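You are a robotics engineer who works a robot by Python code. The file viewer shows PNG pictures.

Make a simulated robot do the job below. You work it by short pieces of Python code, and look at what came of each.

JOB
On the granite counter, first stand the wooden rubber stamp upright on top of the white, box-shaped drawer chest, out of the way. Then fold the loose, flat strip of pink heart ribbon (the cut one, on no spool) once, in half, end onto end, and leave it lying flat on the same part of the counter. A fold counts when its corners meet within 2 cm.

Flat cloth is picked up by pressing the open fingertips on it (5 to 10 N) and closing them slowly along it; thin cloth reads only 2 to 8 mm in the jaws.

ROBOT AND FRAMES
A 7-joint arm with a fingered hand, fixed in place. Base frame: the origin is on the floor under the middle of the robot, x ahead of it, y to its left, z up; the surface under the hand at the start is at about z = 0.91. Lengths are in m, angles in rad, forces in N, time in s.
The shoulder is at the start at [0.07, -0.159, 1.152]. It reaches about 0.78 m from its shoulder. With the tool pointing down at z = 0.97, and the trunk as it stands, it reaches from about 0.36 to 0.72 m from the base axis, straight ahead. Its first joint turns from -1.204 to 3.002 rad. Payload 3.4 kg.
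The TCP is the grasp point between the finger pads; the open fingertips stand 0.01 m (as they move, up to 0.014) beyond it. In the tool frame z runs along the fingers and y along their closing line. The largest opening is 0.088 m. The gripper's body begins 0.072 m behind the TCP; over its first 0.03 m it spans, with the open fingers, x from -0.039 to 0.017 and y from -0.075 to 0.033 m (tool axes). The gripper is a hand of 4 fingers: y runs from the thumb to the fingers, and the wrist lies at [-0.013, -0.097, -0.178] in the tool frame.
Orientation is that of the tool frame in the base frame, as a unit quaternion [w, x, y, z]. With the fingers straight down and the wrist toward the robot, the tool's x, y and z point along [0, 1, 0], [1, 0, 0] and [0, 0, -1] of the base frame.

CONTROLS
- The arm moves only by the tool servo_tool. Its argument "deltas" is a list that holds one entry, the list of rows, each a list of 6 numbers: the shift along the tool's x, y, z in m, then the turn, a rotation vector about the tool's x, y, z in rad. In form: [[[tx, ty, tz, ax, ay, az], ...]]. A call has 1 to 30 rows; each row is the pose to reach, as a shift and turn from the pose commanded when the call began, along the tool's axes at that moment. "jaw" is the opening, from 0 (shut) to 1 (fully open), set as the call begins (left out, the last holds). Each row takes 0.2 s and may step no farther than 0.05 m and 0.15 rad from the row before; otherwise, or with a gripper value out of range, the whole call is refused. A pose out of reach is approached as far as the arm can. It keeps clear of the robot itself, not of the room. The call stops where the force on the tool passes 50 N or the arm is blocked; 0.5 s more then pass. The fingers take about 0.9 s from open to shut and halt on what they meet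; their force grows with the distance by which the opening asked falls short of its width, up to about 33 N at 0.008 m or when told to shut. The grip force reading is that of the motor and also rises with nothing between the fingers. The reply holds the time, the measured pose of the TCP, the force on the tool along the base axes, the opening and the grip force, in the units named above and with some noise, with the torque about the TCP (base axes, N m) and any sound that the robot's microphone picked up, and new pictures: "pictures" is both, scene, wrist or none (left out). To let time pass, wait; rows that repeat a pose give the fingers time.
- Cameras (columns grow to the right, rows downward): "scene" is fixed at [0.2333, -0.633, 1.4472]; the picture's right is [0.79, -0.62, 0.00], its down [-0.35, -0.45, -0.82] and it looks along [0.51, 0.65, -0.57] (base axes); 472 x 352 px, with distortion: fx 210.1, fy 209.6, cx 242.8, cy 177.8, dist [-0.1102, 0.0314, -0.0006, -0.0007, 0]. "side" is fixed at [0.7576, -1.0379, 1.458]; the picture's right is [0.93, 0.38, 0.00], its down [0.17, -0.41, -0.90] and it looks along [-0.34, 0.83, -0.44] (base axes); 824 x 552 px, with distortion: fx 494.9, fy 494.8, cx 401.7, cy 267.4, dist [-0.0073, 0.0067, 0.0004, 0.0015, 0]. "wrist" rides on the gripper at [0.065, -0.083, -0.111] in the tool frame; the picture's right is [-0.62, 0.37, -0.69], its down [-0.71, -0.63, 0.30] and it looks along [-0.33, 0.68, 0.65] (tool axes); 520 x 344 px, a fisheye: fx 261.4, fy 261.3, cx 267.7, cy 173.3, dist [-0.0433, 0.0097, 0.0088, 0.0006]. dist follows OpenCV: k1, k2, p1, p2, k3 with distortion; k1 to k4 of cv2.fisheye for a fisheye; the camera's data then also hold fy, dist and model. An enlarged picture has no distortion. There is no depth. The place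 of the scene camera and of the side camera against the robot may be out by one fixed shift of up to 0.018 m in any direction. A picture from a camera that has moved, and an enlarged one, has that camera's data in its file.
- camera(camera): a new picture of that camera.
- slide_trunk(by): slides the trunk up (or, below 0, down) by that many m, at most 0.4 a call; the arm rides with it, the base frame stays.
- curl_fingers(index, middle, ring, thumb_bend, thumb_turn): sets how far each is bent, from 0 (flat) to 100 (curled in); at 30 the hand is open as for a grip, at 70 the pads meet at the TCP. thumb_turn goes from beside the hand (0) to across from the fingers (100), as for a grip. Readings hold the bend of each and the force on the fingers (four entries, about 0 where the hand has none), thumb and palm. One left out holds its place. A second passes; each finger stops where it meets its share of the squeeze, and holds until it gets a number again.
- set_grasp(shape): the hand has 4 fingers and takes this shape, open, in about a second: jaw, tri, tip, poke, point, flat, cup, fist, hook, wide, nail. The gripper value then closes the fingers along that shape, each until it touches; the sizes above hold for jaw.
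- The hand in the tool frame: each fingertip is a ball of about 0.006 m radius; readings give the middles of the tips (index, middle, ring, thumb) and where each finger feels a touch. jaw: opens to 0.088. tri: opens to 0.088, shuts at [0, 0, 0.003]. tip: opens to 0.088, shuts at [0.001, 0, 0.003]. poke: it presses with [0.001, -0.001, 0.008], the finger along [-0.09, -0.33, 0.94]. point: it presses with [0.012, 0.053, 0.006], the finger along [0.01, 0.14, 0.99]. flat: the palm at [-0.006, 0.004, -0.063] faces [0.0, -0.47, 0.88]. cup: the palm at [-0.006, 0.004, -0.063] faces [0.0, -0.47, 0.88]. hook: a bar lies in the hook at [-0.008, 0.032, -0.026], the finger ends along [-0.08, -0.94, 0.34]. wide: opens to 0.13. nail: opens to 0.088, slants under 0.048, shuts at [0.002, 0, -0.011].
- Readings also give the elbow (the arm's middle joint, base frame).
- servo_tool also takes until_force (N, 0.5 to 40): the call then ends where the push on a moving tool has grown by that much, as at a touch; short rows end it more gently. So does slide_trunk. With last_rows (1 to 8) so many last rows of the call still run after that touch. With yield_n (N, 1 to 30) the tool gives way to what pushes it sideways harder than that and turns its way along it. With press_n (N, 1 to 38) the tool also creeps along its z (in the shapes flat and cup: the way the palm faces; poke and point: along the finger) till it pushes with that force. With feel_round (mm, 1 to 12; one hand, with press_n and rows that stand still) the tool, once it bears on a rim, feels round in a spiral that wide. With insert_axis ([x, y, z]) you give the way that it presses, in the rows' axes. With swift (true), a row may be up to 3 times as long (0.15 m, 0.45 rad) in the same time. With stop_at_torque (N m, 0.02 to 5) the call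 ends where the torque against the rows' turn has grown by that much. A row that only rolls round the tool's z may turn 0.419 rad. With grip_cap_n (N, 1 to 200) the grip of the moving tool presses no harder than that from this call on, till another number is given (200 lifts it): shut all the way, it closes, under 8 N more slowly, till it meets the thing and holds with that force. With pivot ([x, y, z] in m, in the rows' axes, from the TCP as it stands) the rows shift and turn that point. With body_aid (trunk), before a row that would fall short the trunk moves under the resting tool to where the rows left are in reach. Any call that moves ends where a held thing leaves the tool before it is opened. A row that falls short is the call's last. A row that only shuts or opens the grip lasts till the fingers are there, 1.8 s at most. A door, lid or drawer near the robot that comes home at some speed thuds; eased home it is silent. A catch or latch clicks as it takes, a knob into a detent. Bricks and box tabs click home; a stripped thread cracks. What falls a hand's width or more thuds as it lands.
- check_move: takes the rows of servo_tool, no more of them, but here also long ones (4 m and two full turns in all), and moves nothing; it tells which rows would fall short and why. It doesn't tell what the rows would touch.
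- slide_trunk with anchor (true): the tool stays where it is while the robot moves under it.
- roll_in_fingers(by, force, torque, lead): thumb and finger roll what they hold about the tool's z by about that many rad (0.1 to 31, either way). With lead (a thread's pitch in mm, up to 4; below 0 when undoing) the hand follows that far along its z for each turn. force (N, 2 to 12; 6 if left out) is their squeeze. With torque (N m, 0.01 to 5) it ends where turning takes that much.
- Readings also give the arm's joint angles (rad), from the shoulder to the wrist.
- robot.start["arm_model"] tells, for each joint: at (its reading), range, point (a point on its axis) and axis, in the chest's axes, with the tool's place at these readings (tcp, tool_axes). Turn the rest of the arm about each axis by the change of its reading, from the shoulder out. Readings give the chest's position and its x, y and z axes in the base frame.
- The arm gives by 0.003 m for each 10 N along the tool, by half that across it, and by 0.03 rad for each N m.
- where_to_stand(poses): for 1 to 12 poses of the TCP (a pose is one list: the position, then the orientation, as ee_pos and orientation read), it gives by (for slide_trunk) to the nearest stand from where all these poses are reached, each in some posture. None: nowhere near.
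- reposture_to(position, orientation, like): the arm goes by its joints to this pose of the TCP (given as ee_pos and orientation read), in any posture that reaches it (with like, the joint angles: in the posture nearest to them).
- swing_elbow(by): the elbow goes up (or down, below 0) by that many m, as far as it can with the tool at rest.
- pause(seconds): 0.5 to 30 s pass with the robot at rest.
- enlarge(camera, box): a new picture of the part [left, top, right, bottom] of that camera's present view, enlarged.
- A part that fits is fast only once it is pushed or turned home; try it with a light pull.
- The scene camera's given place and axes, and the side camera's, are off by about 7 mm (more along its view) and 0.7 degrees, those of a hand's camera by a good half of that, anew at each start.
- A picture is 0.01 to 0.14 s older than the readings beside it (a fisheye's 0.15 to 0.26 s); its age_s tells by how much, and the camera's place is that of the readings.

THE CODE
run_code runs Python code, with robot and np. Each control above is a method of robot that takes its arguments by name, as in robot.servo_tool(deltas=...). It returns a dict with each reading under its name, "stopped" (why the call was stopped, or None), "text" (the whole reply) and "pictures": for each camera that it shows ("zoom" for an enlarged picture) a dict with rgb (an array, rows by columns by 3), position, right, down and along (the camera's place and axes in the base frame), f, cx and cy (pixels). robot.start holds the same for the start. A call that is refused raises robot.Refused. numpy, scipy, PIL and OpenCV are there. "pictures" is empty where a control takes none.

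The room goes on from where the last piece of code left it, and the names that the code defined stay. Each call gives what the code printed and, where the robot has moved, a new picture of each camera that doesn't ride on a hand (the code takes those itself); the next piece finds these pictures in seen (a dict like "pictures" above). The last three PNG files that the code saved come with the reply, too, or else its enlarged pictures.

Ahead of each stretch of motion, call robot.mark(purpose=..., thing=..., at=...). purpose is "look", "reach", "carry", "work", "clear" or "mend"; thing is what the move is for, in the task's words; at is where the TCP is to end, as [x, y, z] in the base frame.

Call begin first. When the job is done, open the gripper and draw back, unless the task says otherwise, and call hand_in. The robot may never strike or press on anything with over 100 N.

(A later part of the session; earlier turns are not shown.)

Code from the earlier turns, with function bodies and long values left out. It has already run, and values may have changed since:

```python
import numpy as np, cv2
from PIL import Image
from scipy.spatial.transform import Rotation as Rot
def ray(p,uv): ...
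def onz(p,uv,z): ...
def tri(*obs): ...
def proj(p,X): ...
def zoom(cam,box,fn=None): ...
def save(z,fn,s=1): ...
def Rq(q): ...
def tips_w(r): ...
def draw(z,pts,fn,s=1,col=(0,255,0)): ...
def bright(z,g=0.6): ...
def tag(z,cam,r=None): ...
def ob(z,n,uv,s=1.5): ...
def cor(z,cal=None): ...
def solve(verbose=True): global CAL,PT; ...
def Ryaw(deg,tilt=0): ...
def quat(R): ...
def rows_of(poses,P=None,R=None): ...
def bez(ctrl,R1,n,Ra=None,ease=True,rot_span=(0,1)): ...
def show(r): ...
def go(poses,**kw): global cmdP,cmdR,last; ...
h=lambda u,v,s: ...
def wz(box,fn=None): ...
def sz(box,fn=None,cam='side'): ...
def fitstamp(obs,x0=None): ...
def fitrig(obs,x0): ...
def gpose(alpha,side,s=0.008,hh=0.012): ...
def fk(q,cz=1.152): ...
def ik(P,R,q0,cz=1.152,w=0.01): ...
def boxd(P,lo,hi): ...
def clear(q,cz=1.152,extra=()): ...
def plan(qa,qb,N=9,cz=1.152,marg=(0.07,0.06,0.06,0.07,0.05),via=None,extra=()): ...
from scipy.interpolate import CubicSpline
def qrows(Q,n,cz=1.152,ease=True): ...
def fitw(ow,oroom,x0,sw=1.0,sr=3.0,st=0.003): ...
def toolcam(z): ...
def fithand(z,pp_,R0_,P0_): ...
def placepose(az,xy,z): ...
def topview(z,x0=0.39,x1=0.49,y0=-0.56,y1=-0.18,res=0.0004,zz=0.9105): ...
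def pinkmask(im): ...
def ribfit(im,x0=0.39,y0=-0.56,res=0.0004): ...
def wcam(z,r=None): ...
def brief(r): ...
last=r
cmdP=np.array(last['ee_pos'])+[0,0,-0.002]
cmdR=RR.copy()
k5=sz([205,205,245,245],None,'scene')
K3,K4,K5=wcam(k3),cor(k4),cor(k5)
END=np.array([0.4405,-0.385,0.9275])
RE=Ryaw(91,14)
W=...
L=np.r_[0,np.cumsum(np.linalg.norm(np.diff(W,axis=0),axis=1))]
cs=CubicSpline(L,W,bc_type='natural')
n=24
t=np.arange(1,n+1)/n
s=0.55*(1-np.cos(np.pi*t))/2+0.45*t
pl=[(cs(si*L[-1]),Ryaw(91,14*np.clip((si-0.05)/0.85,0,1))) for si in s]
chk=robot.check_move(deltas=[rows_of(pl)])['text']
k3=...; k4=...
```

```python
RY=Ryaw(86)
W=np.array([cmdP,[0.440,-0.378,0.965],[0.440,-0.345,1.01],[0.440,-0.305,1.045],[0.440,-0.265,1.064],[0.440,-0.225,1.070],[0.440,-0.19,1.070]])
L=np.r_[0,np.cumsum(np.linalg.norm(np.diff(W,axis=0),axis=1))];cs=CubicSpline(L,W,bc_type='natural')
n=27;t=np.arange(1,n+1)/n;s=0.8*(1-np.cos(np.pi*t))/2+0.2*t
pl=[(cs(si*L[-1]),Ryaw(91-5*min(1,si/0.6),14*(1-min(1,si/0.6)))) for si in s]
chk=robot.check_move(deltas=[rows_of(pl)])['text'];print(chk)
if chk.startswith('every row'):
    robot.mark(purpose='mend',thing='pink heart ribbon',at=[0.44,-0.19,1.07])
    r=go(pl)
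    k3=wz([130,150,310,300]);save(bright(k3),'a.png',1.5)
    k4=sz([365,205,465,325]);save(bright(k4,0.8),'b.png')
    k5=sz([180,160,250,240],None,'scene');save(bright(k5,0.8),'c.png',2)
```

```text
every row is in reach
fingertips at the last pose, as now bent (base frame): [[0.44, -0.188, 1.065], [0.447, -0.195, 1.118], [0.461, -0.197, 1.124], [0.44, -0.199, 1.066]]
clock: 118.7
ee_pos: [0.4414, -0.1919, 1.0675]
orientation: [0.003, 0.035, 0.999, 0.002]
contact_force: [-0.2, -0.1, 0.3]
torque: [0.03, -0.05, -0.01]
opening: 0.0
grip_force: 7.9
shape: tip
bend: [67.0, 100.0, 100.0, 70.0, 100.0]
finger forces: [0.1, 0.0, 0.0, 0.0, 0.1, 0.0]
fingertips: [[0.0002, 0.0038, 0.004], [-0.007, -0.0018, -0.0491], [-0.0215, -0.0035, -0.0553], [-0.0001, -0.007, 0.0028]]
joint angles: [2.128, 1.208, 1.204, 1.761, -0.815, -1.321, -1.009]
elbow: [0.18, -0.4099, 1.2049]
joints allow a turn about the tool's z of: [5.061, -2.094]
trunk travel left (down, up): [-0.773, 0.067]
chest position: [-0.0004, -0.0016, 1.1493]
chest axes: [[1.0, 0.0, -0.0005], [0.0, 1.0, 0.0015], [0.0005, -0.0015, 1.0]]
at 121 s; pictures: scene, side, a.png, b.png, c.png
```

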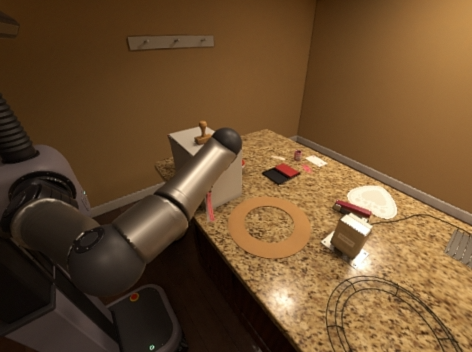

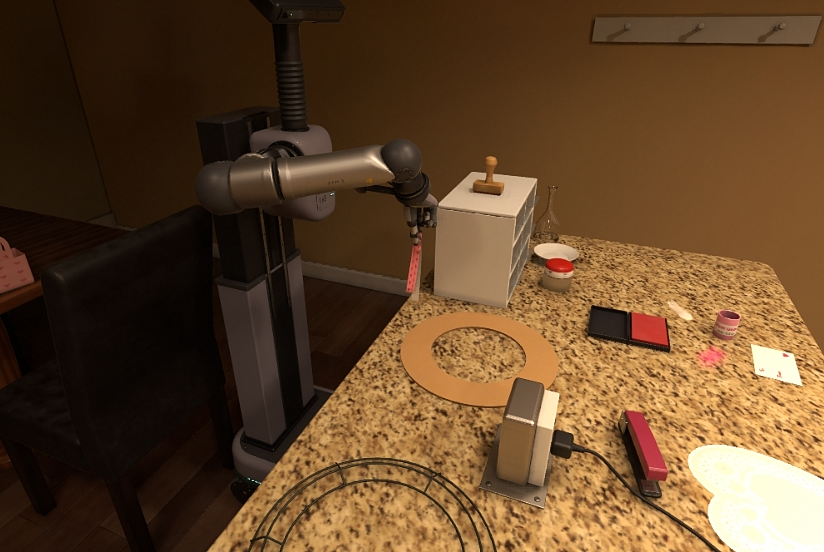

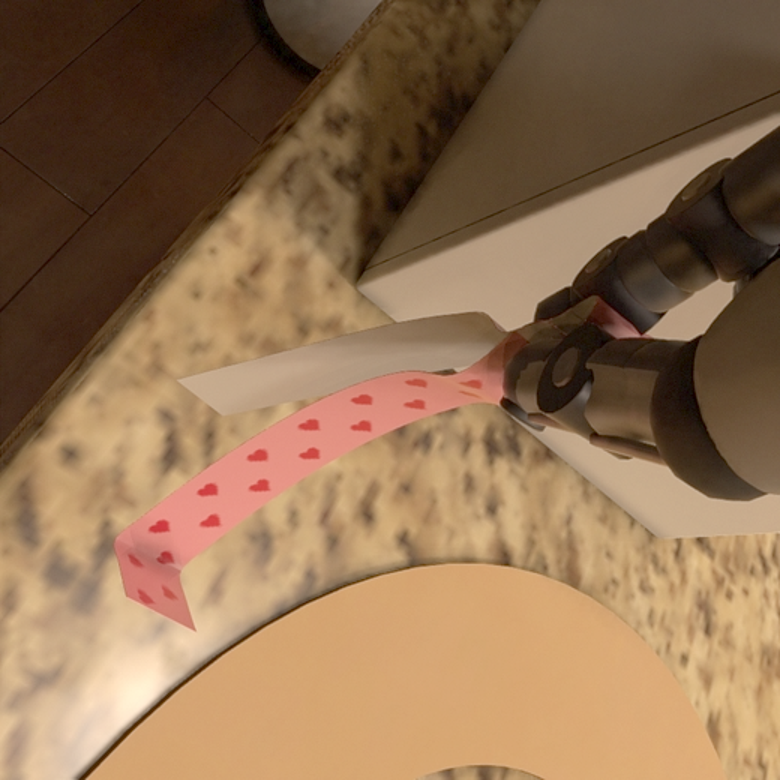

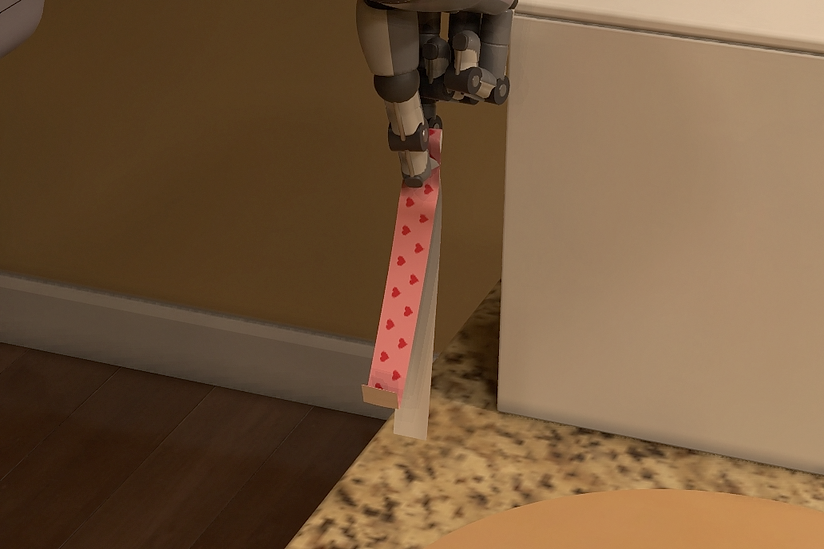

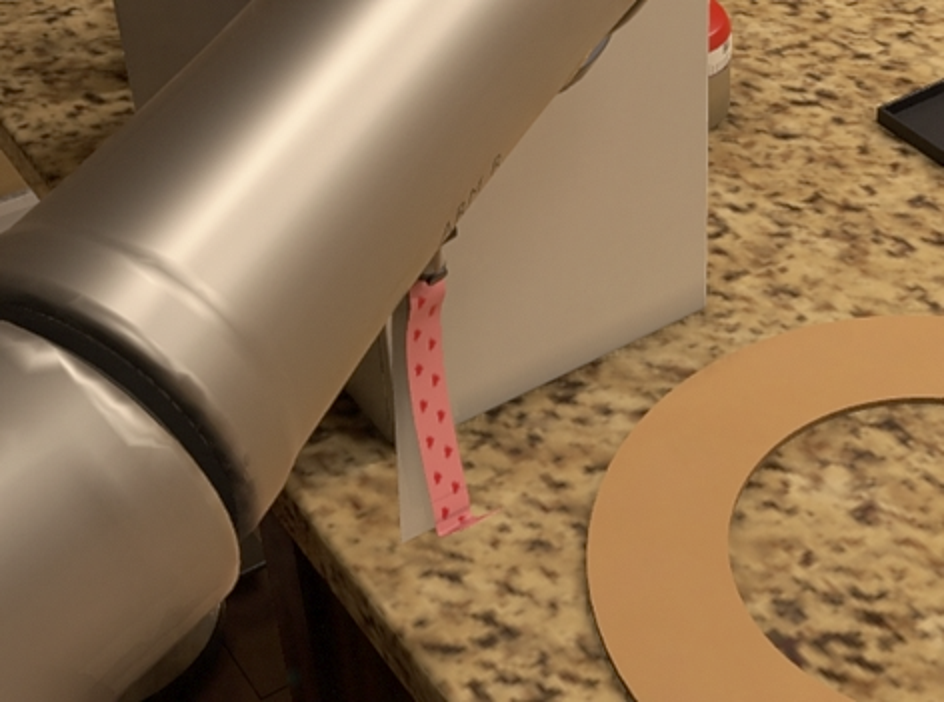

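```python
k3=wz([130,150,310,300]);save(bright(k3),'a.png',1.5)
k4=sz([385,235,445,310]);save(bright(k4,0.8),'b.png')
k5=sz([190,185,235,230],None,'scene');save(bright(k5,0.8),'c.png',2)
```

```text
at 126 s; pictures: a.png, b.png, c.png
```

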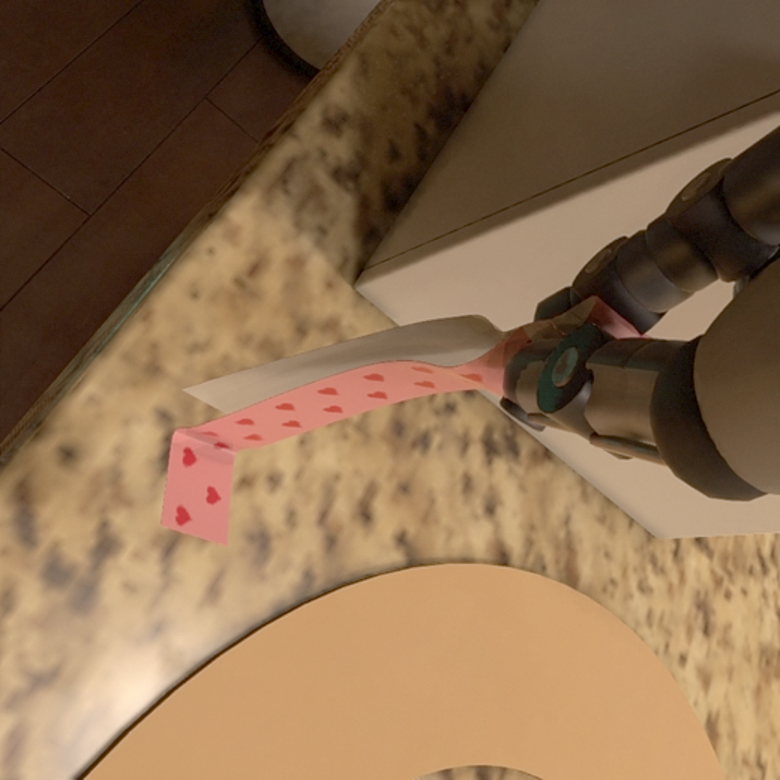

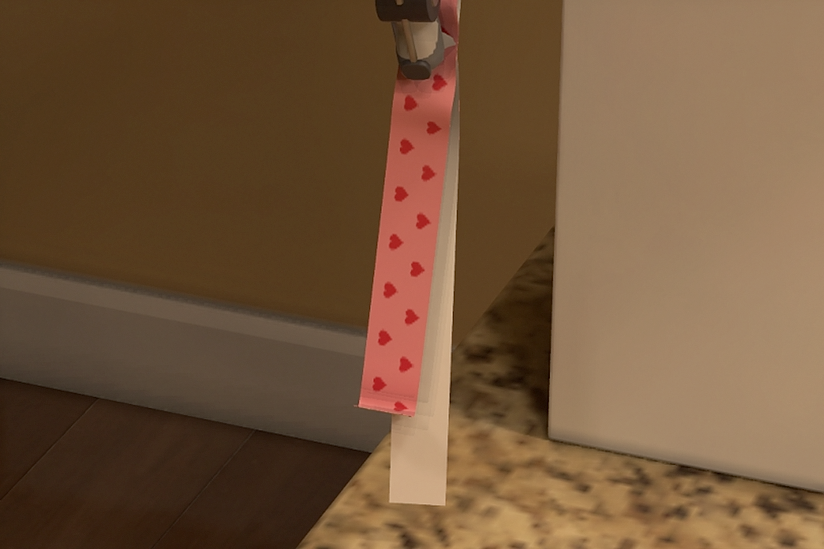

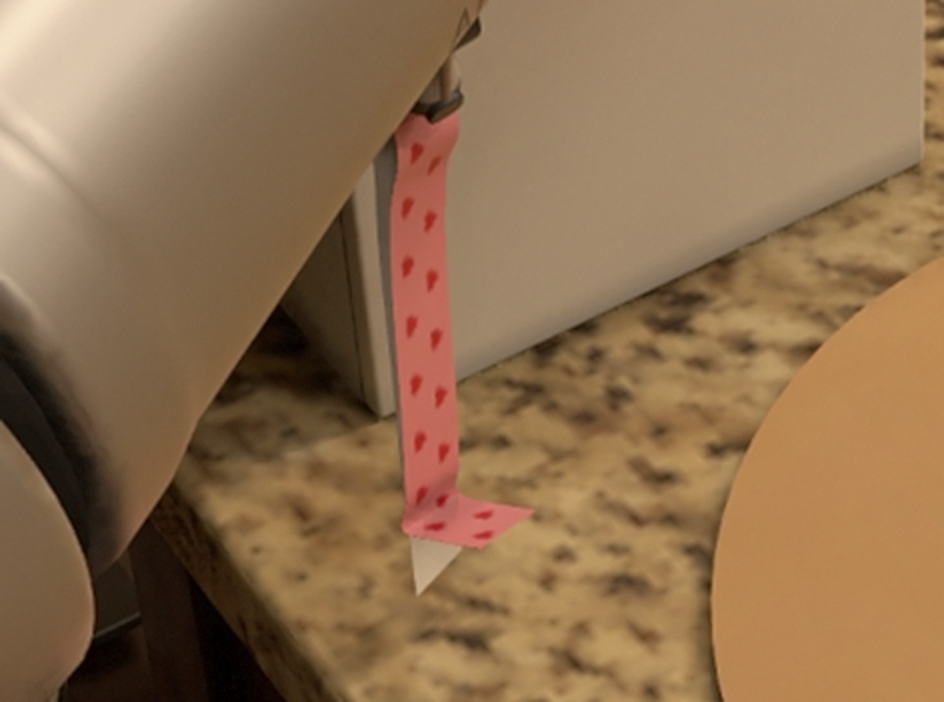

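```python
def Rt(yaw,tilt): return Rot.from_euler('z',yaw-90,degrees=True).as_matrix()@Ryaw(90,tilt)
def spl(W,n,e=0.7):
    W=np.array(W,float);L=np.r_[0,np.cumsum(np.linalg.norm(np.diff(W,axis=0),axis=1))];cs=CubicSpline(L,W,bc_type='natural')
    t=np.arange(1,n+1)/n;s=e*(1-np.cos(np.pi*t))/2+(1-e)*t;return cs(s*L[-1]),s
ST=np.array([0.445,-0.535,1.072])
P_,s=spl([cmdP,[0.442,-0.28,1.078],[0.444,-0.45,1.078],ST],28,0.95)
pl=[(p,Rt(86+6*si,-35*si)) for p,si in zip(P_,s)]
print(robot.check_move(deltas=[rows_of(pl)])['text'])
tst=[(ST,Rt(92,-35)),(np.array([0.445,-0.47,1.045]),Rt(92,-35)),(np.array([0.445,-0.42,1.01]),Rt(92,-45)),(np.array([0.445,-0.36,0.945]),Rt(92,-60)),(np.array([0.445,-0.32,0.97]),Rt(92,-60))]
print(robot.check_move(deltas=[rows_of(pl[::3]+tst)])['text'])
q=np.array(last['joint angles'])
for p,R in pl[::4]+tst:
    q,e=ik(p,R,q,1.149,0.003);print(p,q.round(2),round(e,4),clear(q,1.149).round(3))
```

```text
every row is in reach
fingertips at the last pose, as now bent (base frame): [[0.444, -0.536, 1.065], [0.451, -0.511, 1.112], [0.465, -0.507, 1.118], [0.446, -0.545, 1.072]]
every row is in reach
fingertips at the last pose, as now bent (base frame): [[0.445, -0.324, 0.963], [0.451, -0.281, 0.995], [0.465, -0.275, 0.999], [0.446, -0.328, 0.973]]
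[ 0.44   -0.1916  1.0702] [ 2.13  1.21  1.2   1.76 -0.82 -1.33 -1.01] 0.0 [ 0.135 -0.001  0.3    0.259  0.284]
[ 0.4407 -0.2181  1.0728] [ 2.15  1.22  1.2   1.71 -0.84 -1.41 -1.04] 0.0 [0.138 0.024 0.298 0.264 0.278]
[ 0.4419 -0.272   1.0775] [ 2.18  1.24  1.19  1.6  -0.91 -1.55 -1.14] 0.0 [0.142 0.074 0.296 0.266 0.258]
[ 0.4429 -0.3434  1.0804] [ 2.21  1.24  1.16  1.45 -1.03 -1.7  -1.29] 0.0 [0.14  0.141 0.295 0.266 0.229]
[ 0.4437 -0.4185  1.0794] [ 2.22  1.23  1.13  1.28 -1.18 -1.79 -1.5 ] 0.0 [0.133 0.213 0.296 0.265 0.21 ]
[ 0.4444 -0.4828  1.0759] [ 2.21  1.2   1.09  1.1  -1.3  -1.8  -1.7 ] 0.0 [0.124 0.275 0.297 0.263 0.193]
[ 0.4449 -0.524   1.0729] [ 2.19  1.17  1.06  0.96 -1.37 -1.77 -1.84] 0.0 [0.118 0.315 0.3   0.26  0.19 ]
[ 0.445 -0.535  1.072] [ 2.18  1.16  1.05  0.92 -1.38 -1.76 -1.88] 0.0 [0.116 0.326 0.3   0.259 0.19 ]
[ 0.445 -0.47   1.045] [ 2.2   1.26  1.05  1.29 -1.38 -1.71 -1.61] 0.0 [0.089 0.261 0.296 0.268 0.19 ]
[ 0.445 -0.42   1.01 ] [ 2.17  1.27  1.01  1.6  -1.54 -1.61 -1.32] 0.0 [0.048 0.197 0.296 0.27  0.2  ]
[ 0.445 -0.36   0.945] [ 2.01  1.1   0.92  1.82 -1.77 -1.52 -0.92] 0.0 [-0.025  0.074  0.31   0.251  0.224]
[ 0.445 -0.32   0.97 ] [ 2.04  1.03  0.97  1.86 -1.69 -1.59 -0.83] 0.0 [-0.     0.037  0.313  0.238  0.24 ]
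at 130 s; pictures: scene, side
```

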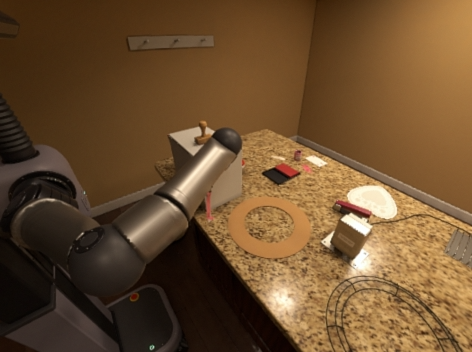

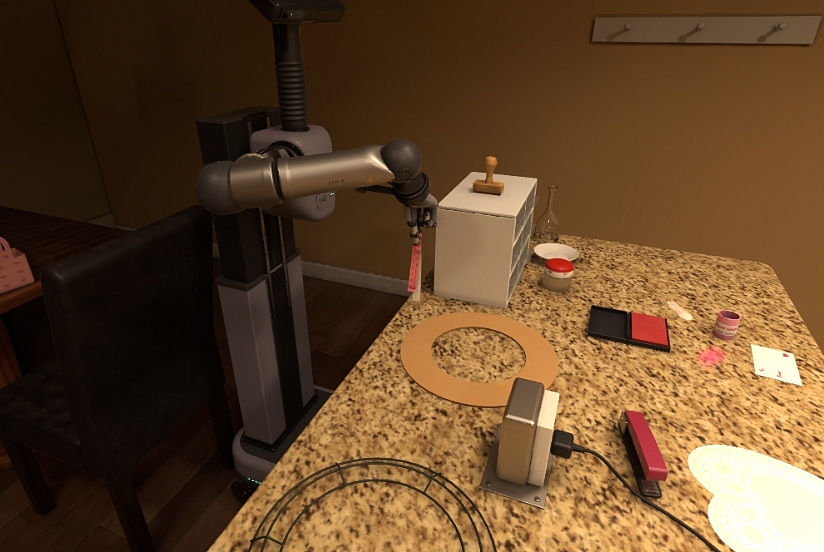

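```python
robot.mark(purpose='mend',thing='pink heart ribbon',at=ST.tolist())
r=go(pl)
k3=wz([110,150,330,344]);save(bright(k3),'a.png',1.5)
k4=sz([285,285,405,425]);save(bright(k4,0.8),'b.png')
k5=sz([250,220,340,320],None,'scene');save(bright(k5,0.8),'c.png',2)
```

```text
clock: 136.3
ee_pos: [0.4442, -0.536, 1.0708]
orientation: [0.005, -0.016, 0.954, -0.298]
contact_force: [-0.3, 0.1, 0.9]
torque: [0.02, -0.01, -0.03]
opening: 0.0
grip_force: 7.3
shape: tip
bend: [67.0, 100.0, 100.0, 70.0, 100.0]
finger forces: [0.0, 0.1, 0.0, 0.0, 0.0, 0.0]
fingertips: [[0.0002, 0.0038, 0.004], [-0.007, -0.0018, -0.0491], [-0.0215, -0.0035, -0.0553], [-0.0001, -0.007, 0.0028]]
joint angles: [2.19, 1.155, 1.045, 0.922, -1.375, -1.765, -1.88]
elbow: [0.1891, -0.4056, 1.2159]
joints allow a turn about the tool's z of: [4.538, -1.222]
trunk travel left (down, up): [-0.773, 0.067]
chest position: [0.0015, -0.0029, 1.1478]
chest axes: [[1.0, 0.0, -0.0004], [0.0, 1.0, 0.002], [0.0004, -0.002, 1.0]]
at 139 s; pictures: scene, side, a.png, b.png, c.png
```

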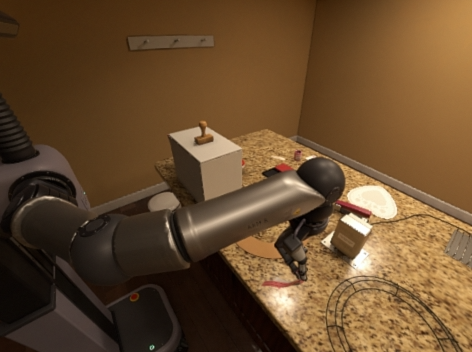

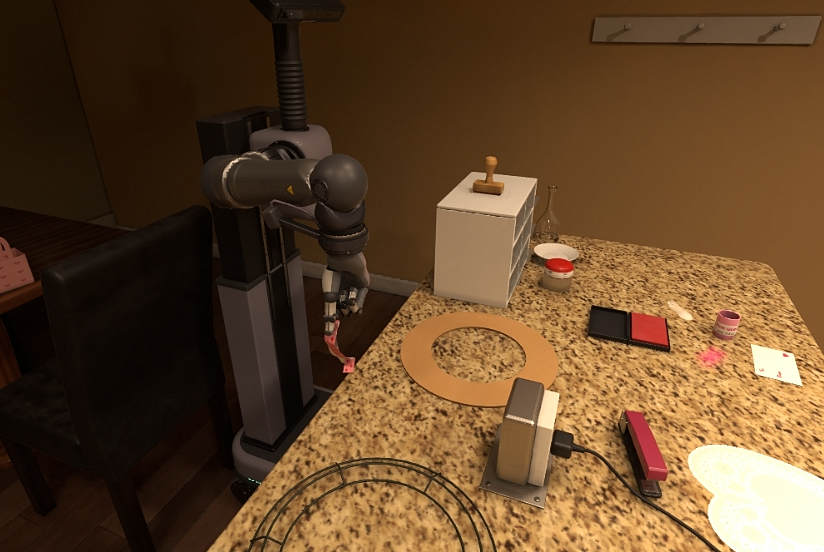

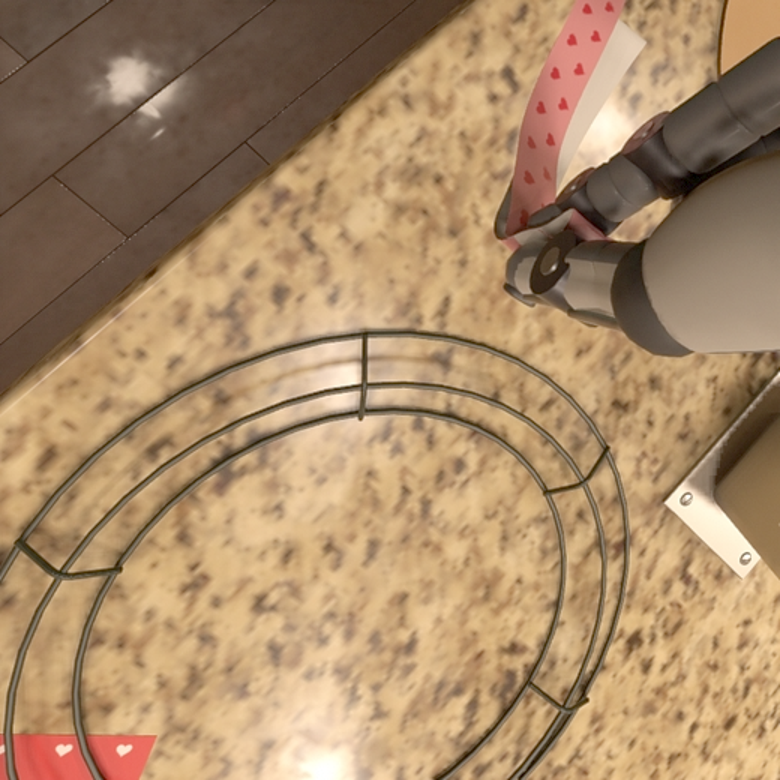

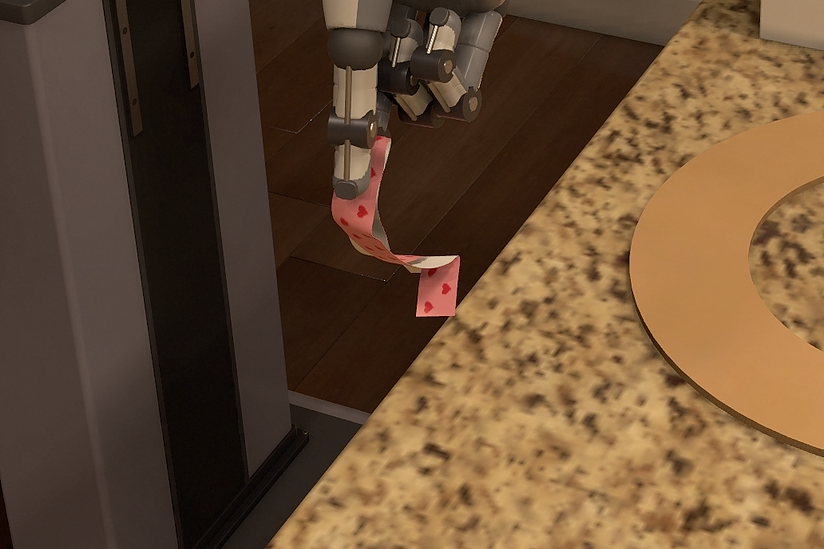

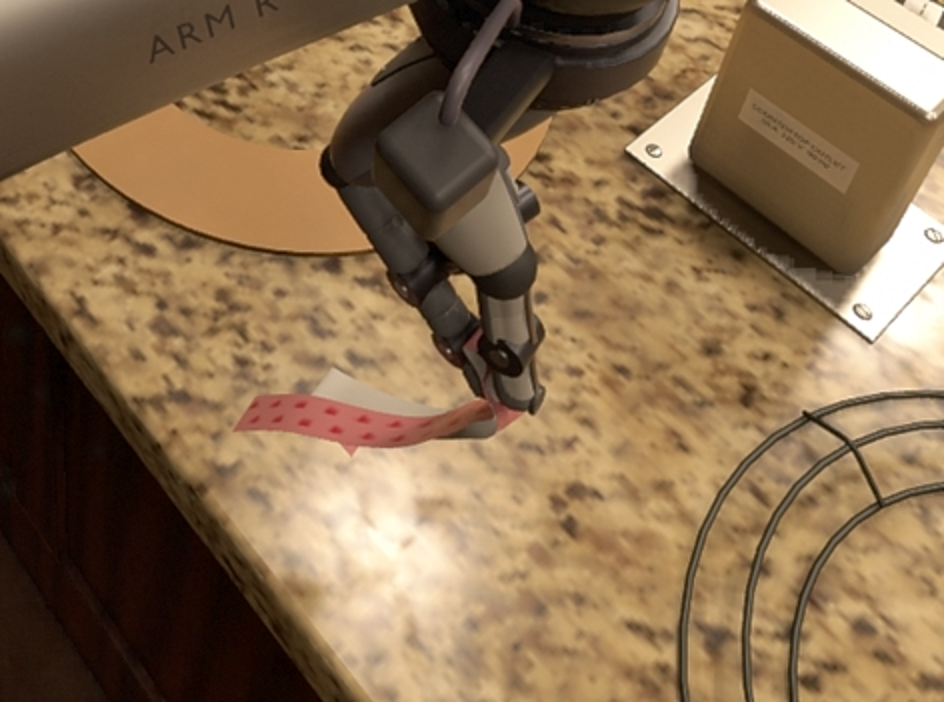

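```python
ims=[]
for i in range(6):
    z=sz([250,235,340,320],None,'scene');ims.append(bright(z,0.8)['rgb'])
    if i<5:
        r=robot.pause(seconds=1.0 if i<3 else 2.0);last=r;print(r['clock'])
Image.fromarray(np.vstack([np.hstack(ims[:3]),np.hstack(ims[3:])])).save('a.png')
```

```text
143.4
145.3
147.1
150.0
153.0
at 154 s; pictures: scene, side, a.png
```

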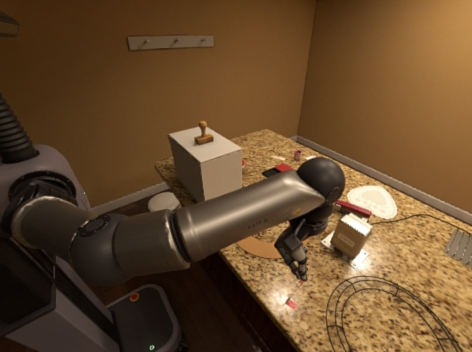

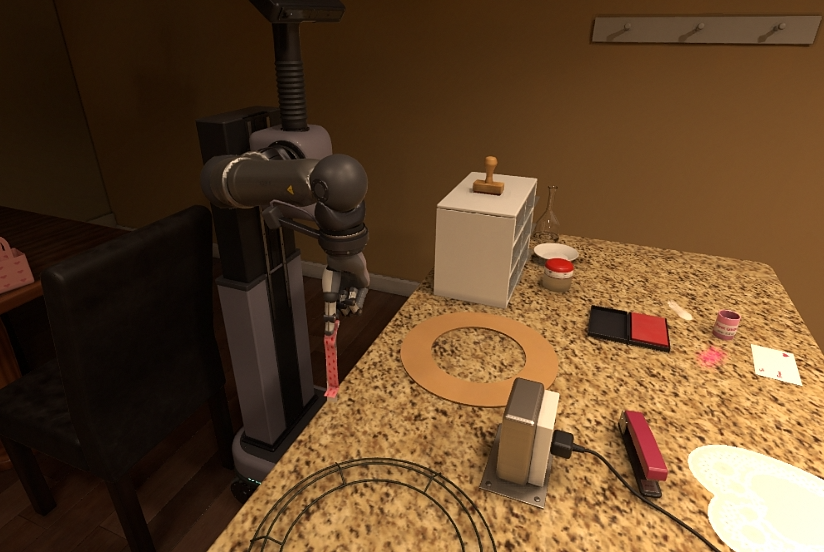

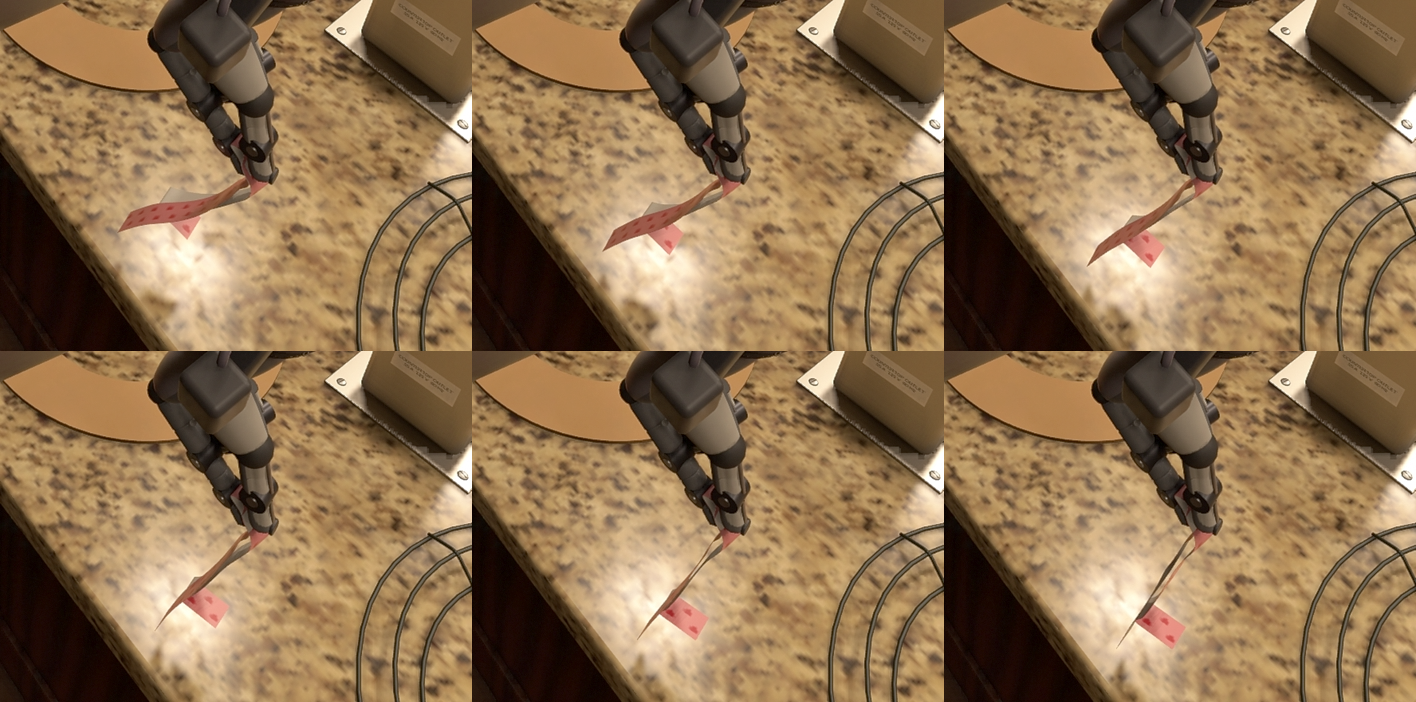

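```python
def onx(p,uv,x):
    o,d=ray(p,uv);return o+d*(x-o[0])/d[0]
Zc=cor(z)
print(139,onx(cor(k5),h(234,431,2),0.432))
for t_,uv in zip([142.3,144.2,146,148,151,154],[(118,232),(603-472,250),(1087-944,266),(155,629-351),(637-472,640-351),(1117-944,647-351)]):print(t_,onx(Zc,uv,0.432))
k4=sz([295,310,375,420]);save(bright(k4,0.8),'b.png')
k5=sz([265,260,325,320],None,'scene');save(bright(k5,0.8),'c.png',2)
k3=wz([190,130,330,290]);save(bright(k3),'a.png',1.5)
```

```text
139 [ 0.432  -0.4472  0.9149]
142.3 [ 0.432  -0.4695  0.8991]
144.2 [ 0.432  -0.4825  0.8969]
146 [ 0.432  -0.4942  0.8956]
148 [ 0.432  -0.5049  0.8987]
151 [ 0.432  -0.5137  0.9002]
154 [ 0.432  -0.5202  0.9033]
at 159 s; pictures: b.png, c.png, a.png
```

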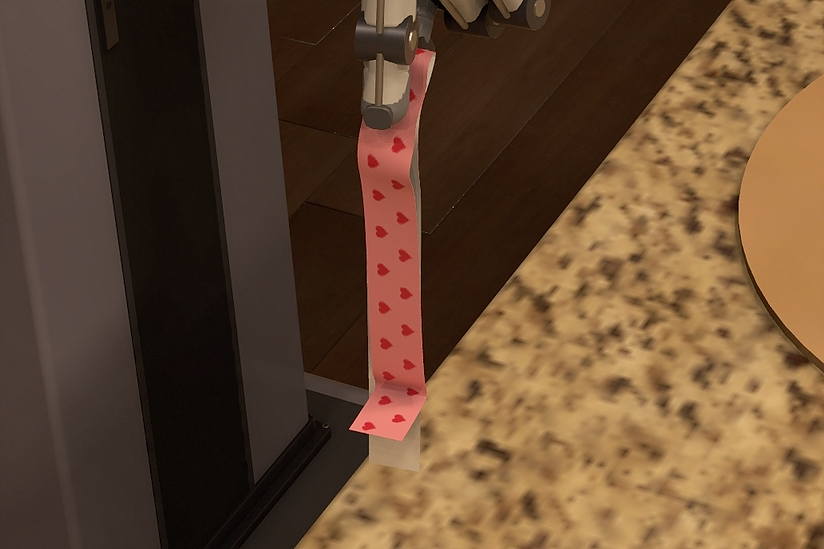

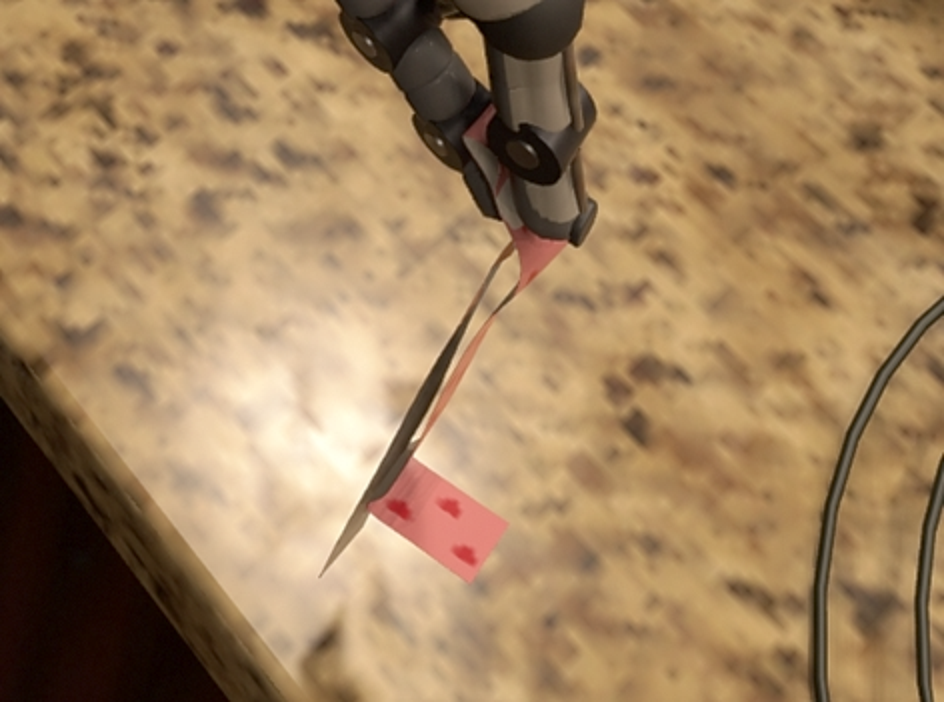

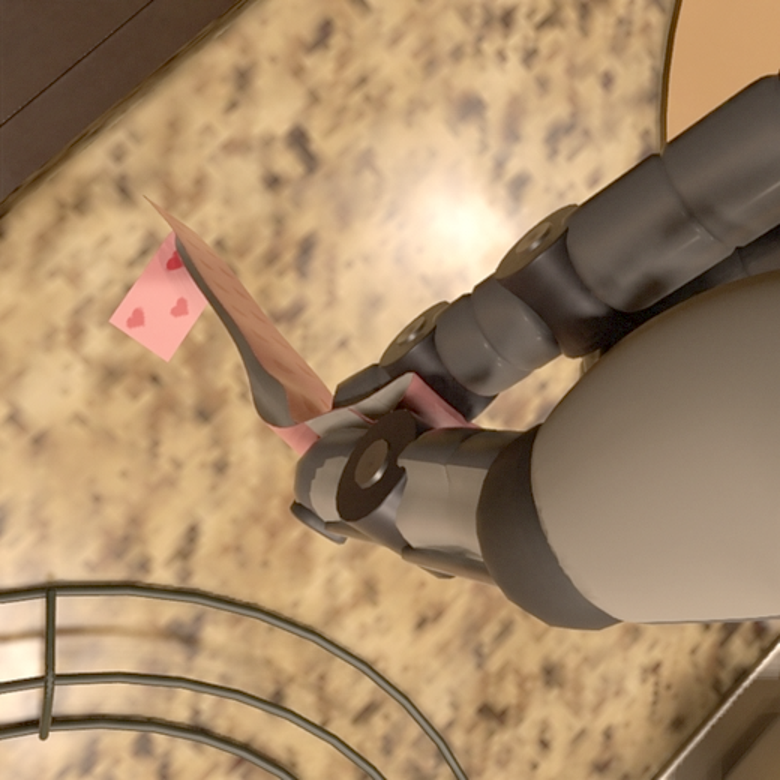

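```python
def simrib(path,T,tilt,settle=8,Lg=0.016,vt=0.012,N=18,Lr=0.143,X0=None,dt=0.01):
    l=Lr/N;p0=path(0)
    X=np.array([[p0[0]+0.004*i/N,p0[1]-l*i] for i in range(N+1)]) if X0 is None else X0.copy()
    D2=np.diff(np.eye(N+1),2,axis=0);Kb=D2.T@D2*(Lg**3/l**4)*vt
    out=[];A=np.eye(N+1)+dt*Kb
    for k in range(int((T+settle)/dt)):
        t=min((k+1)*dt,T);p=path(t/T);a=np.radians(tilt(t/T))
        n=2*(N+1);H=np.kron(A,np.eye(2));b=(X+dt*vt*np.array([0,-1.])).ravel()
        e=np.diff(X,axis=0);e/=np.linalg.norm(e,axis=1)[:,None]
        Cs=[];ds=[]
        for j,v in enumerate(np.r_[p,p+l*np.array([np.sin(a),-np.cos(a)])]):
            c=np.zeros(n);c[j]=1;Cs.append(c);ds.append(v)
        for i in range(1,N):
            c=np.zeros(n);c[2*i:2*i+2]=-e[i];c[2*i+2:2*i+4]=e[i];Cs.append(c);ds.append(l)
        for i in range(2,N+1):
            if X[i,1]<0.9105:H[2*i+1,2*i+1]+=30;b[2*i+1]+=30*0.9104;H[2*i,2*i]+=1.0;b[2*i]+=1.0*X[i,0]
        Cm=np.array(Cs);M=np.block([[H,Cm.T],[Cm,np.zeros((len(Cs),)*2)]])
        X=np.linalg.solve(M,np.r_[b,ds])[:n].reshape(-1,2)
        if (k+1)%int(1/dt)==0:out.append(X.copy())
    return out
def mk(W):
    W=np.array(W,float);L=np.r_[0,np.cumsum(np.linalg.norm(np.diff(W,axis=0),axis=1))];cs=CubicSpline(L,W,bc_type='natural')
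    return lambda u:cs((0.5*(1-np.cos(np.pi*u))/2+0.5*u)*L[-1])
c1=[(-0.536,1.071),(-0.50,1.057),(-0.46,1.03),(-0.42,0.99),(-0.385,0.958),(-0.35,0.942)]
c2=[(-0.536,1.071),(-0.50,1.05),(-0.465,1.01),(-0.43,0.97),(-0.39,0.948),(-0.34,0.94)]
c3=[(-0.536,1.071),(-0.49,1.058),(-0.44,1.03),(-0.40,0.995),(-0.37,0.965),(-0.35,0.94)]
im=np.full((1000,1000,3),255,np.uint8)
for k,(c,T) in enumerate([(c1,6),(c2,6),(c3,6),(c1,14),(c2,14),(c3,14)]):
    o=simrib(mk(c),T,lambda u:-15-45*u)
    ox,oy=(k//3)*500,(k%3)*330
    cv2.line(im,(ox,oy+310),(ox+490,oy+310),(0,0,0),1)
    for i,X in enumerate(o):
        P=np.stack([ox+(X[:,0]+0.58)*1800,oy+310-(X[:,1]-0.91)*1800],1).astype(np.int32)
        cv2.polylines(im,[P],False,(255,0,0) if i<T else (0,0,255),1,cv2.LINE_AA)
    print(k,o[T-1][-1],o[-1][-1])
Image.fromarray(im).save('a.png')
```

```text
0 [-0.4913  0.9255] [-0.4804  0.9104]
1 [-0.4793  0.9104] [-0.4716  0.9104]
2 [-0.491  0.937] [-0.4817  0.9104]
3 [-0.4867  0.9104] [-0.4803  0.9104]
4 [-0.4614  0.9104] [-0.4557  0.9104]
5 [-0.4874  0.9104] [-0.4816  0.9104]
at 159 s; pictures: a.png
```

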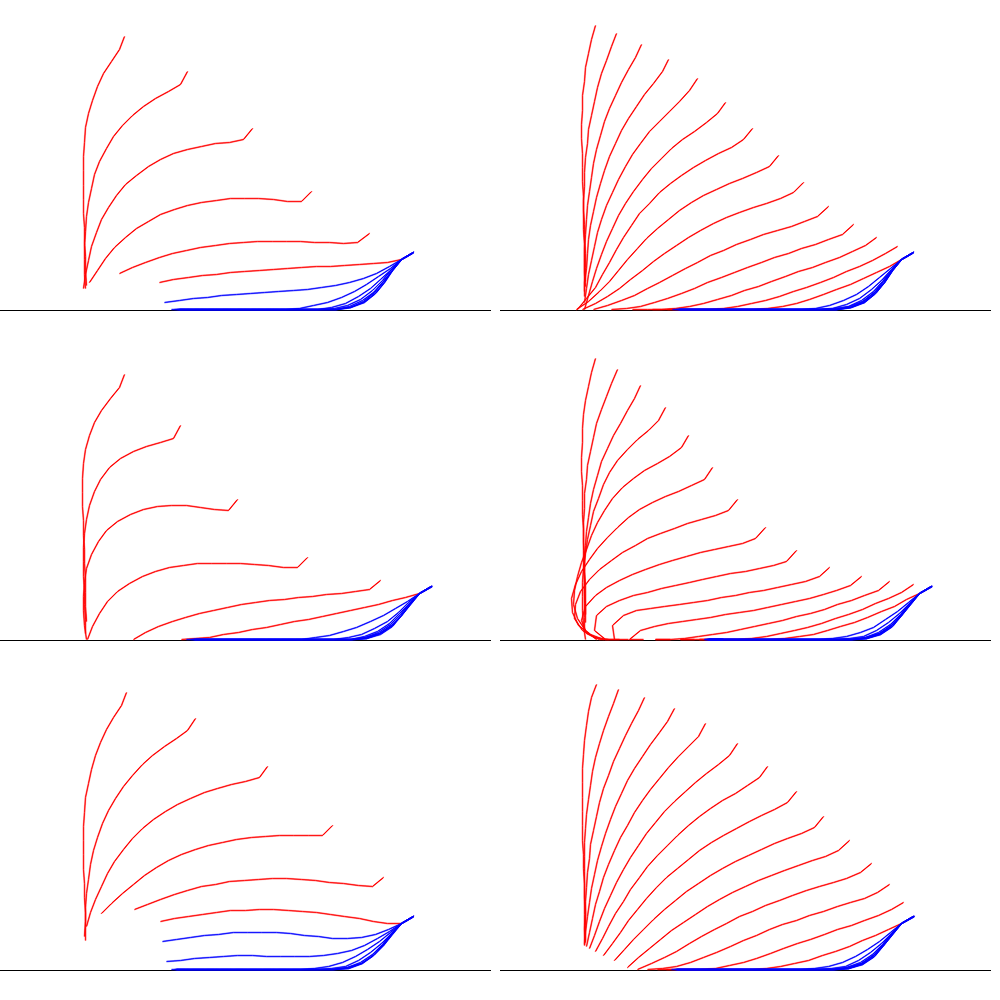

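```python
W=[cmdP,[0.4445,-0.492,1.059],[0.444,-0.445,1.031],[0.443,-0.407,0.995],[0.4425,-0.378,0.963],[0.442,-0.357,0.941]]
P_,s=spl(W,29,0.5)
pl=[(p,Rt(92,-35-23*si)) for p,si in zip(P_,s)]
chk=robot.check_move(deltas=[rows_of(pl)])['text'];print(chk)
def look3(bw=[110,110,330,344],bs=[320,310,420,410],bc=[225,235,305,320]):
    global k3,k4,k5
    k3=wz(bw);save(bright(k3,0.8),'a.png',1.5)
    k4=sz(bs);save(k4,'b.png')
    k5=sz(bc,None,'scene');save(k5,'c.png',2)
if chk.startswith('every row'):
    robot.mark(purpose='work',thing='pink heart ribbon',at=[0.442,-0.357,0.941])
    r=go(pl)
    r=robot.pause(seconds=2);last=r
    look3()
```

```text
every row is in reach
fingertips at the last pose, as now bent (base frame): [[0.442, -0.36, 0.934], [0.448, -0.318, 0.968], [0.462, -0.313, 0.972], [0.443, -0.365, 0.944]]
clock: 168.0
ee_pos: [0.4414, -0.3594, 0.9414]
orientation: [0.007, -0.013, 0.876, -0.481]
contact_force: [-0.5, 0.9, -0.4]
torque: [0.01, 0.03, -0.02]
opening: 0.0
grip_force: 7.8
shape: tip
bend: [67.0, 100.0, 100.0, 70.0, 100.0]
finger forces: [0.1, 0.0, 0.1, 0.0, 0.0, 0.0]
fingertips: [[0.0002, 0.0038, 0.004], [-0.007, -0.0018, -0.0491], [-0.0215, -0.0035, -0.0553], [-0.0001, -0.007, 0.0028]]
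joint angles: [1.991, 1.127, 0.953, 1.826, -1.754, -1.511, -0.925]
elbow: [0.2041, -0.4034, 1.194]
joints allow a turn about the tool's z of: [2.269, -2.443]
trunk travel left (down, up): [-0.773, 0.067]
chest position: [0.0006, -0.0011, 1.1502]
chest axes: [[1.0, 0.0, -0.0005], [0.0, 1.0, 0.0016], [0.0005, -0.0016, 1.0]]
at 173 s; pictures: scene, side, a.png, b.png, c.png
```

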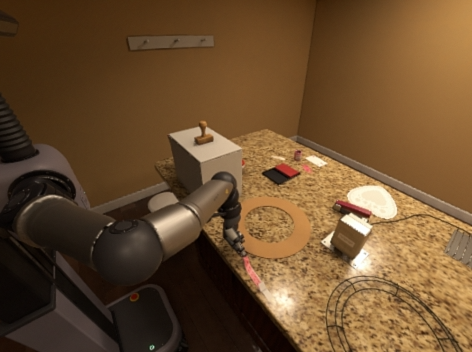

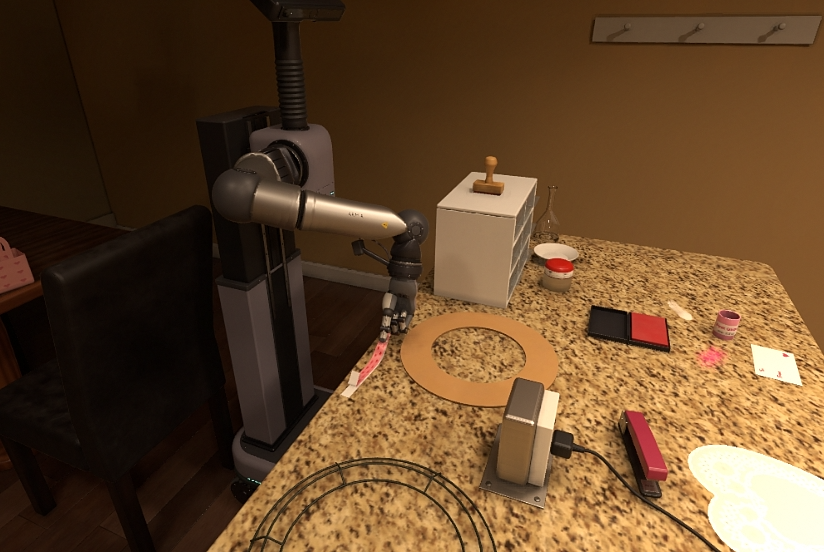

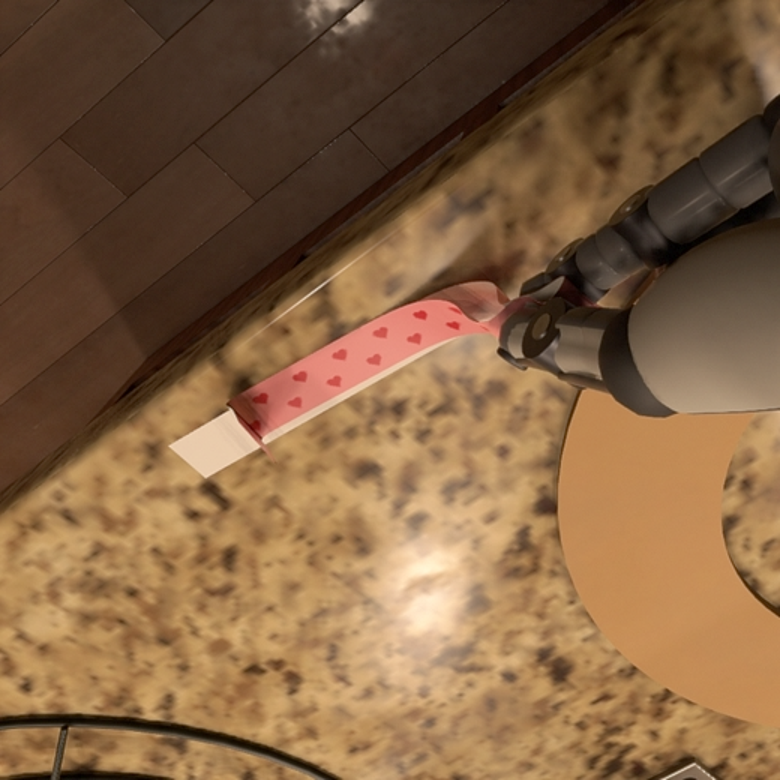

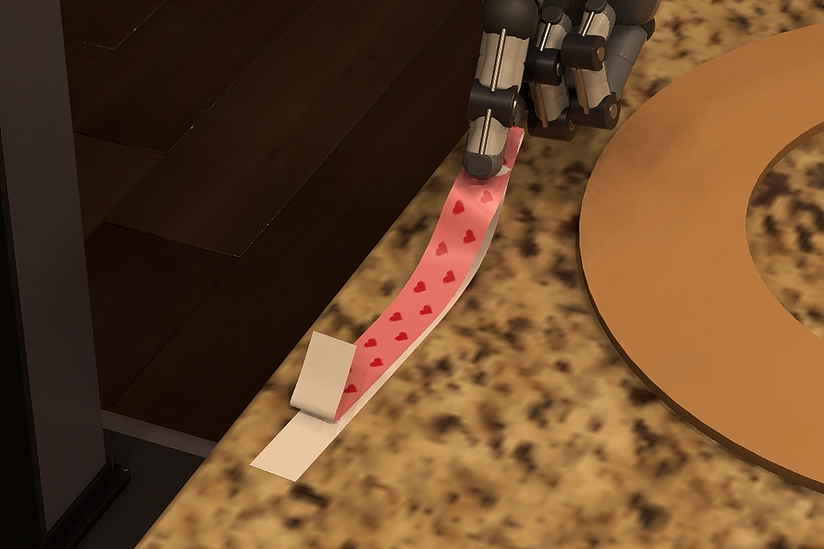

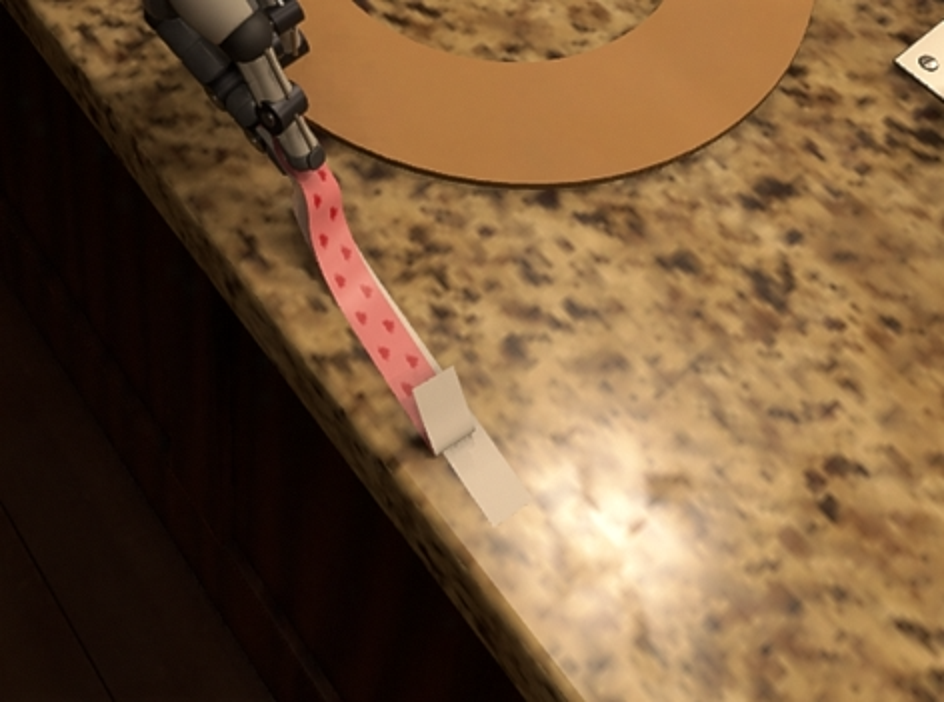

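```python
P0=cmdP.copy();R0_=cmdR.copy()
P1=P0+[0,0.002,-0.002]
robot.mark(purpose='clear',thing='pink heart ribbon',at=(P0+[0,0.05,0.03]).tolist())
pl=[(P1,R0_)]*3+bez([P1,P1+[0,0.035,0.003],P1+[0,0.05,0.032]],R0_,9)
print(robot.check_move(deltas=[rows_of(pl)])['text'])
r=go(pl,jaw=0.18)
r=robot.pause(seconds=1.5);last=r
look3([90,130,310,344],[325,315,420,410],[225,235,305,320])
```

```text
every row is in reach
fingertips at the last pose, as now bent (base frame): [[0.442, -0.308, 0.964], [0.448, -0.266, 0.998], [0.462, -0.261, 1.002], [0.443, -0.313, 0.974]]
clock: 176.9
ee_pos: [0.4425, -0.3069, 0.9694]
orientation: [0.009, -0.014, 0.876, -0.482]
contact_force: [0.0, 0.0, 0.0]
torque: [0.0, 0.01, 0.0]
opening: 0.0167
grip_force: 0.0
shape: tip
bend: [63.0, 93.0, 95.0, 63.0, 100.0]
finger forces: [0.1, 0.0, 0.1, 0.0, 0.0, 0.1]
fingertips: [[0.0002, 0.0142, 0.0032], [-0.0066, -0.0027, -0.0403], [-0.0213, -0.0062, -0.0468], [0.0001, -0.0146, 0.002]]
joint angles: [2.007, 1.028, 1.021, 1.878, -1.672, -1.592, -0.805]
elbow: [0.2274, -0.3835, 1.2078]
joints allow a turn about the tool's z of: [1.92, -2.618]
trunk travel left (down, up): [-0.773, 0.067]
chest position: [0.0005, -0.0011, 1.1528]
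chest axes: [[1.0, 0.0, -0.0006], [0.0, 1.0, 0.0015], [0.0006, -0.0015, 1.0]]
at 179 s; pictures: scene, side, a.png, b.png, c.png
```

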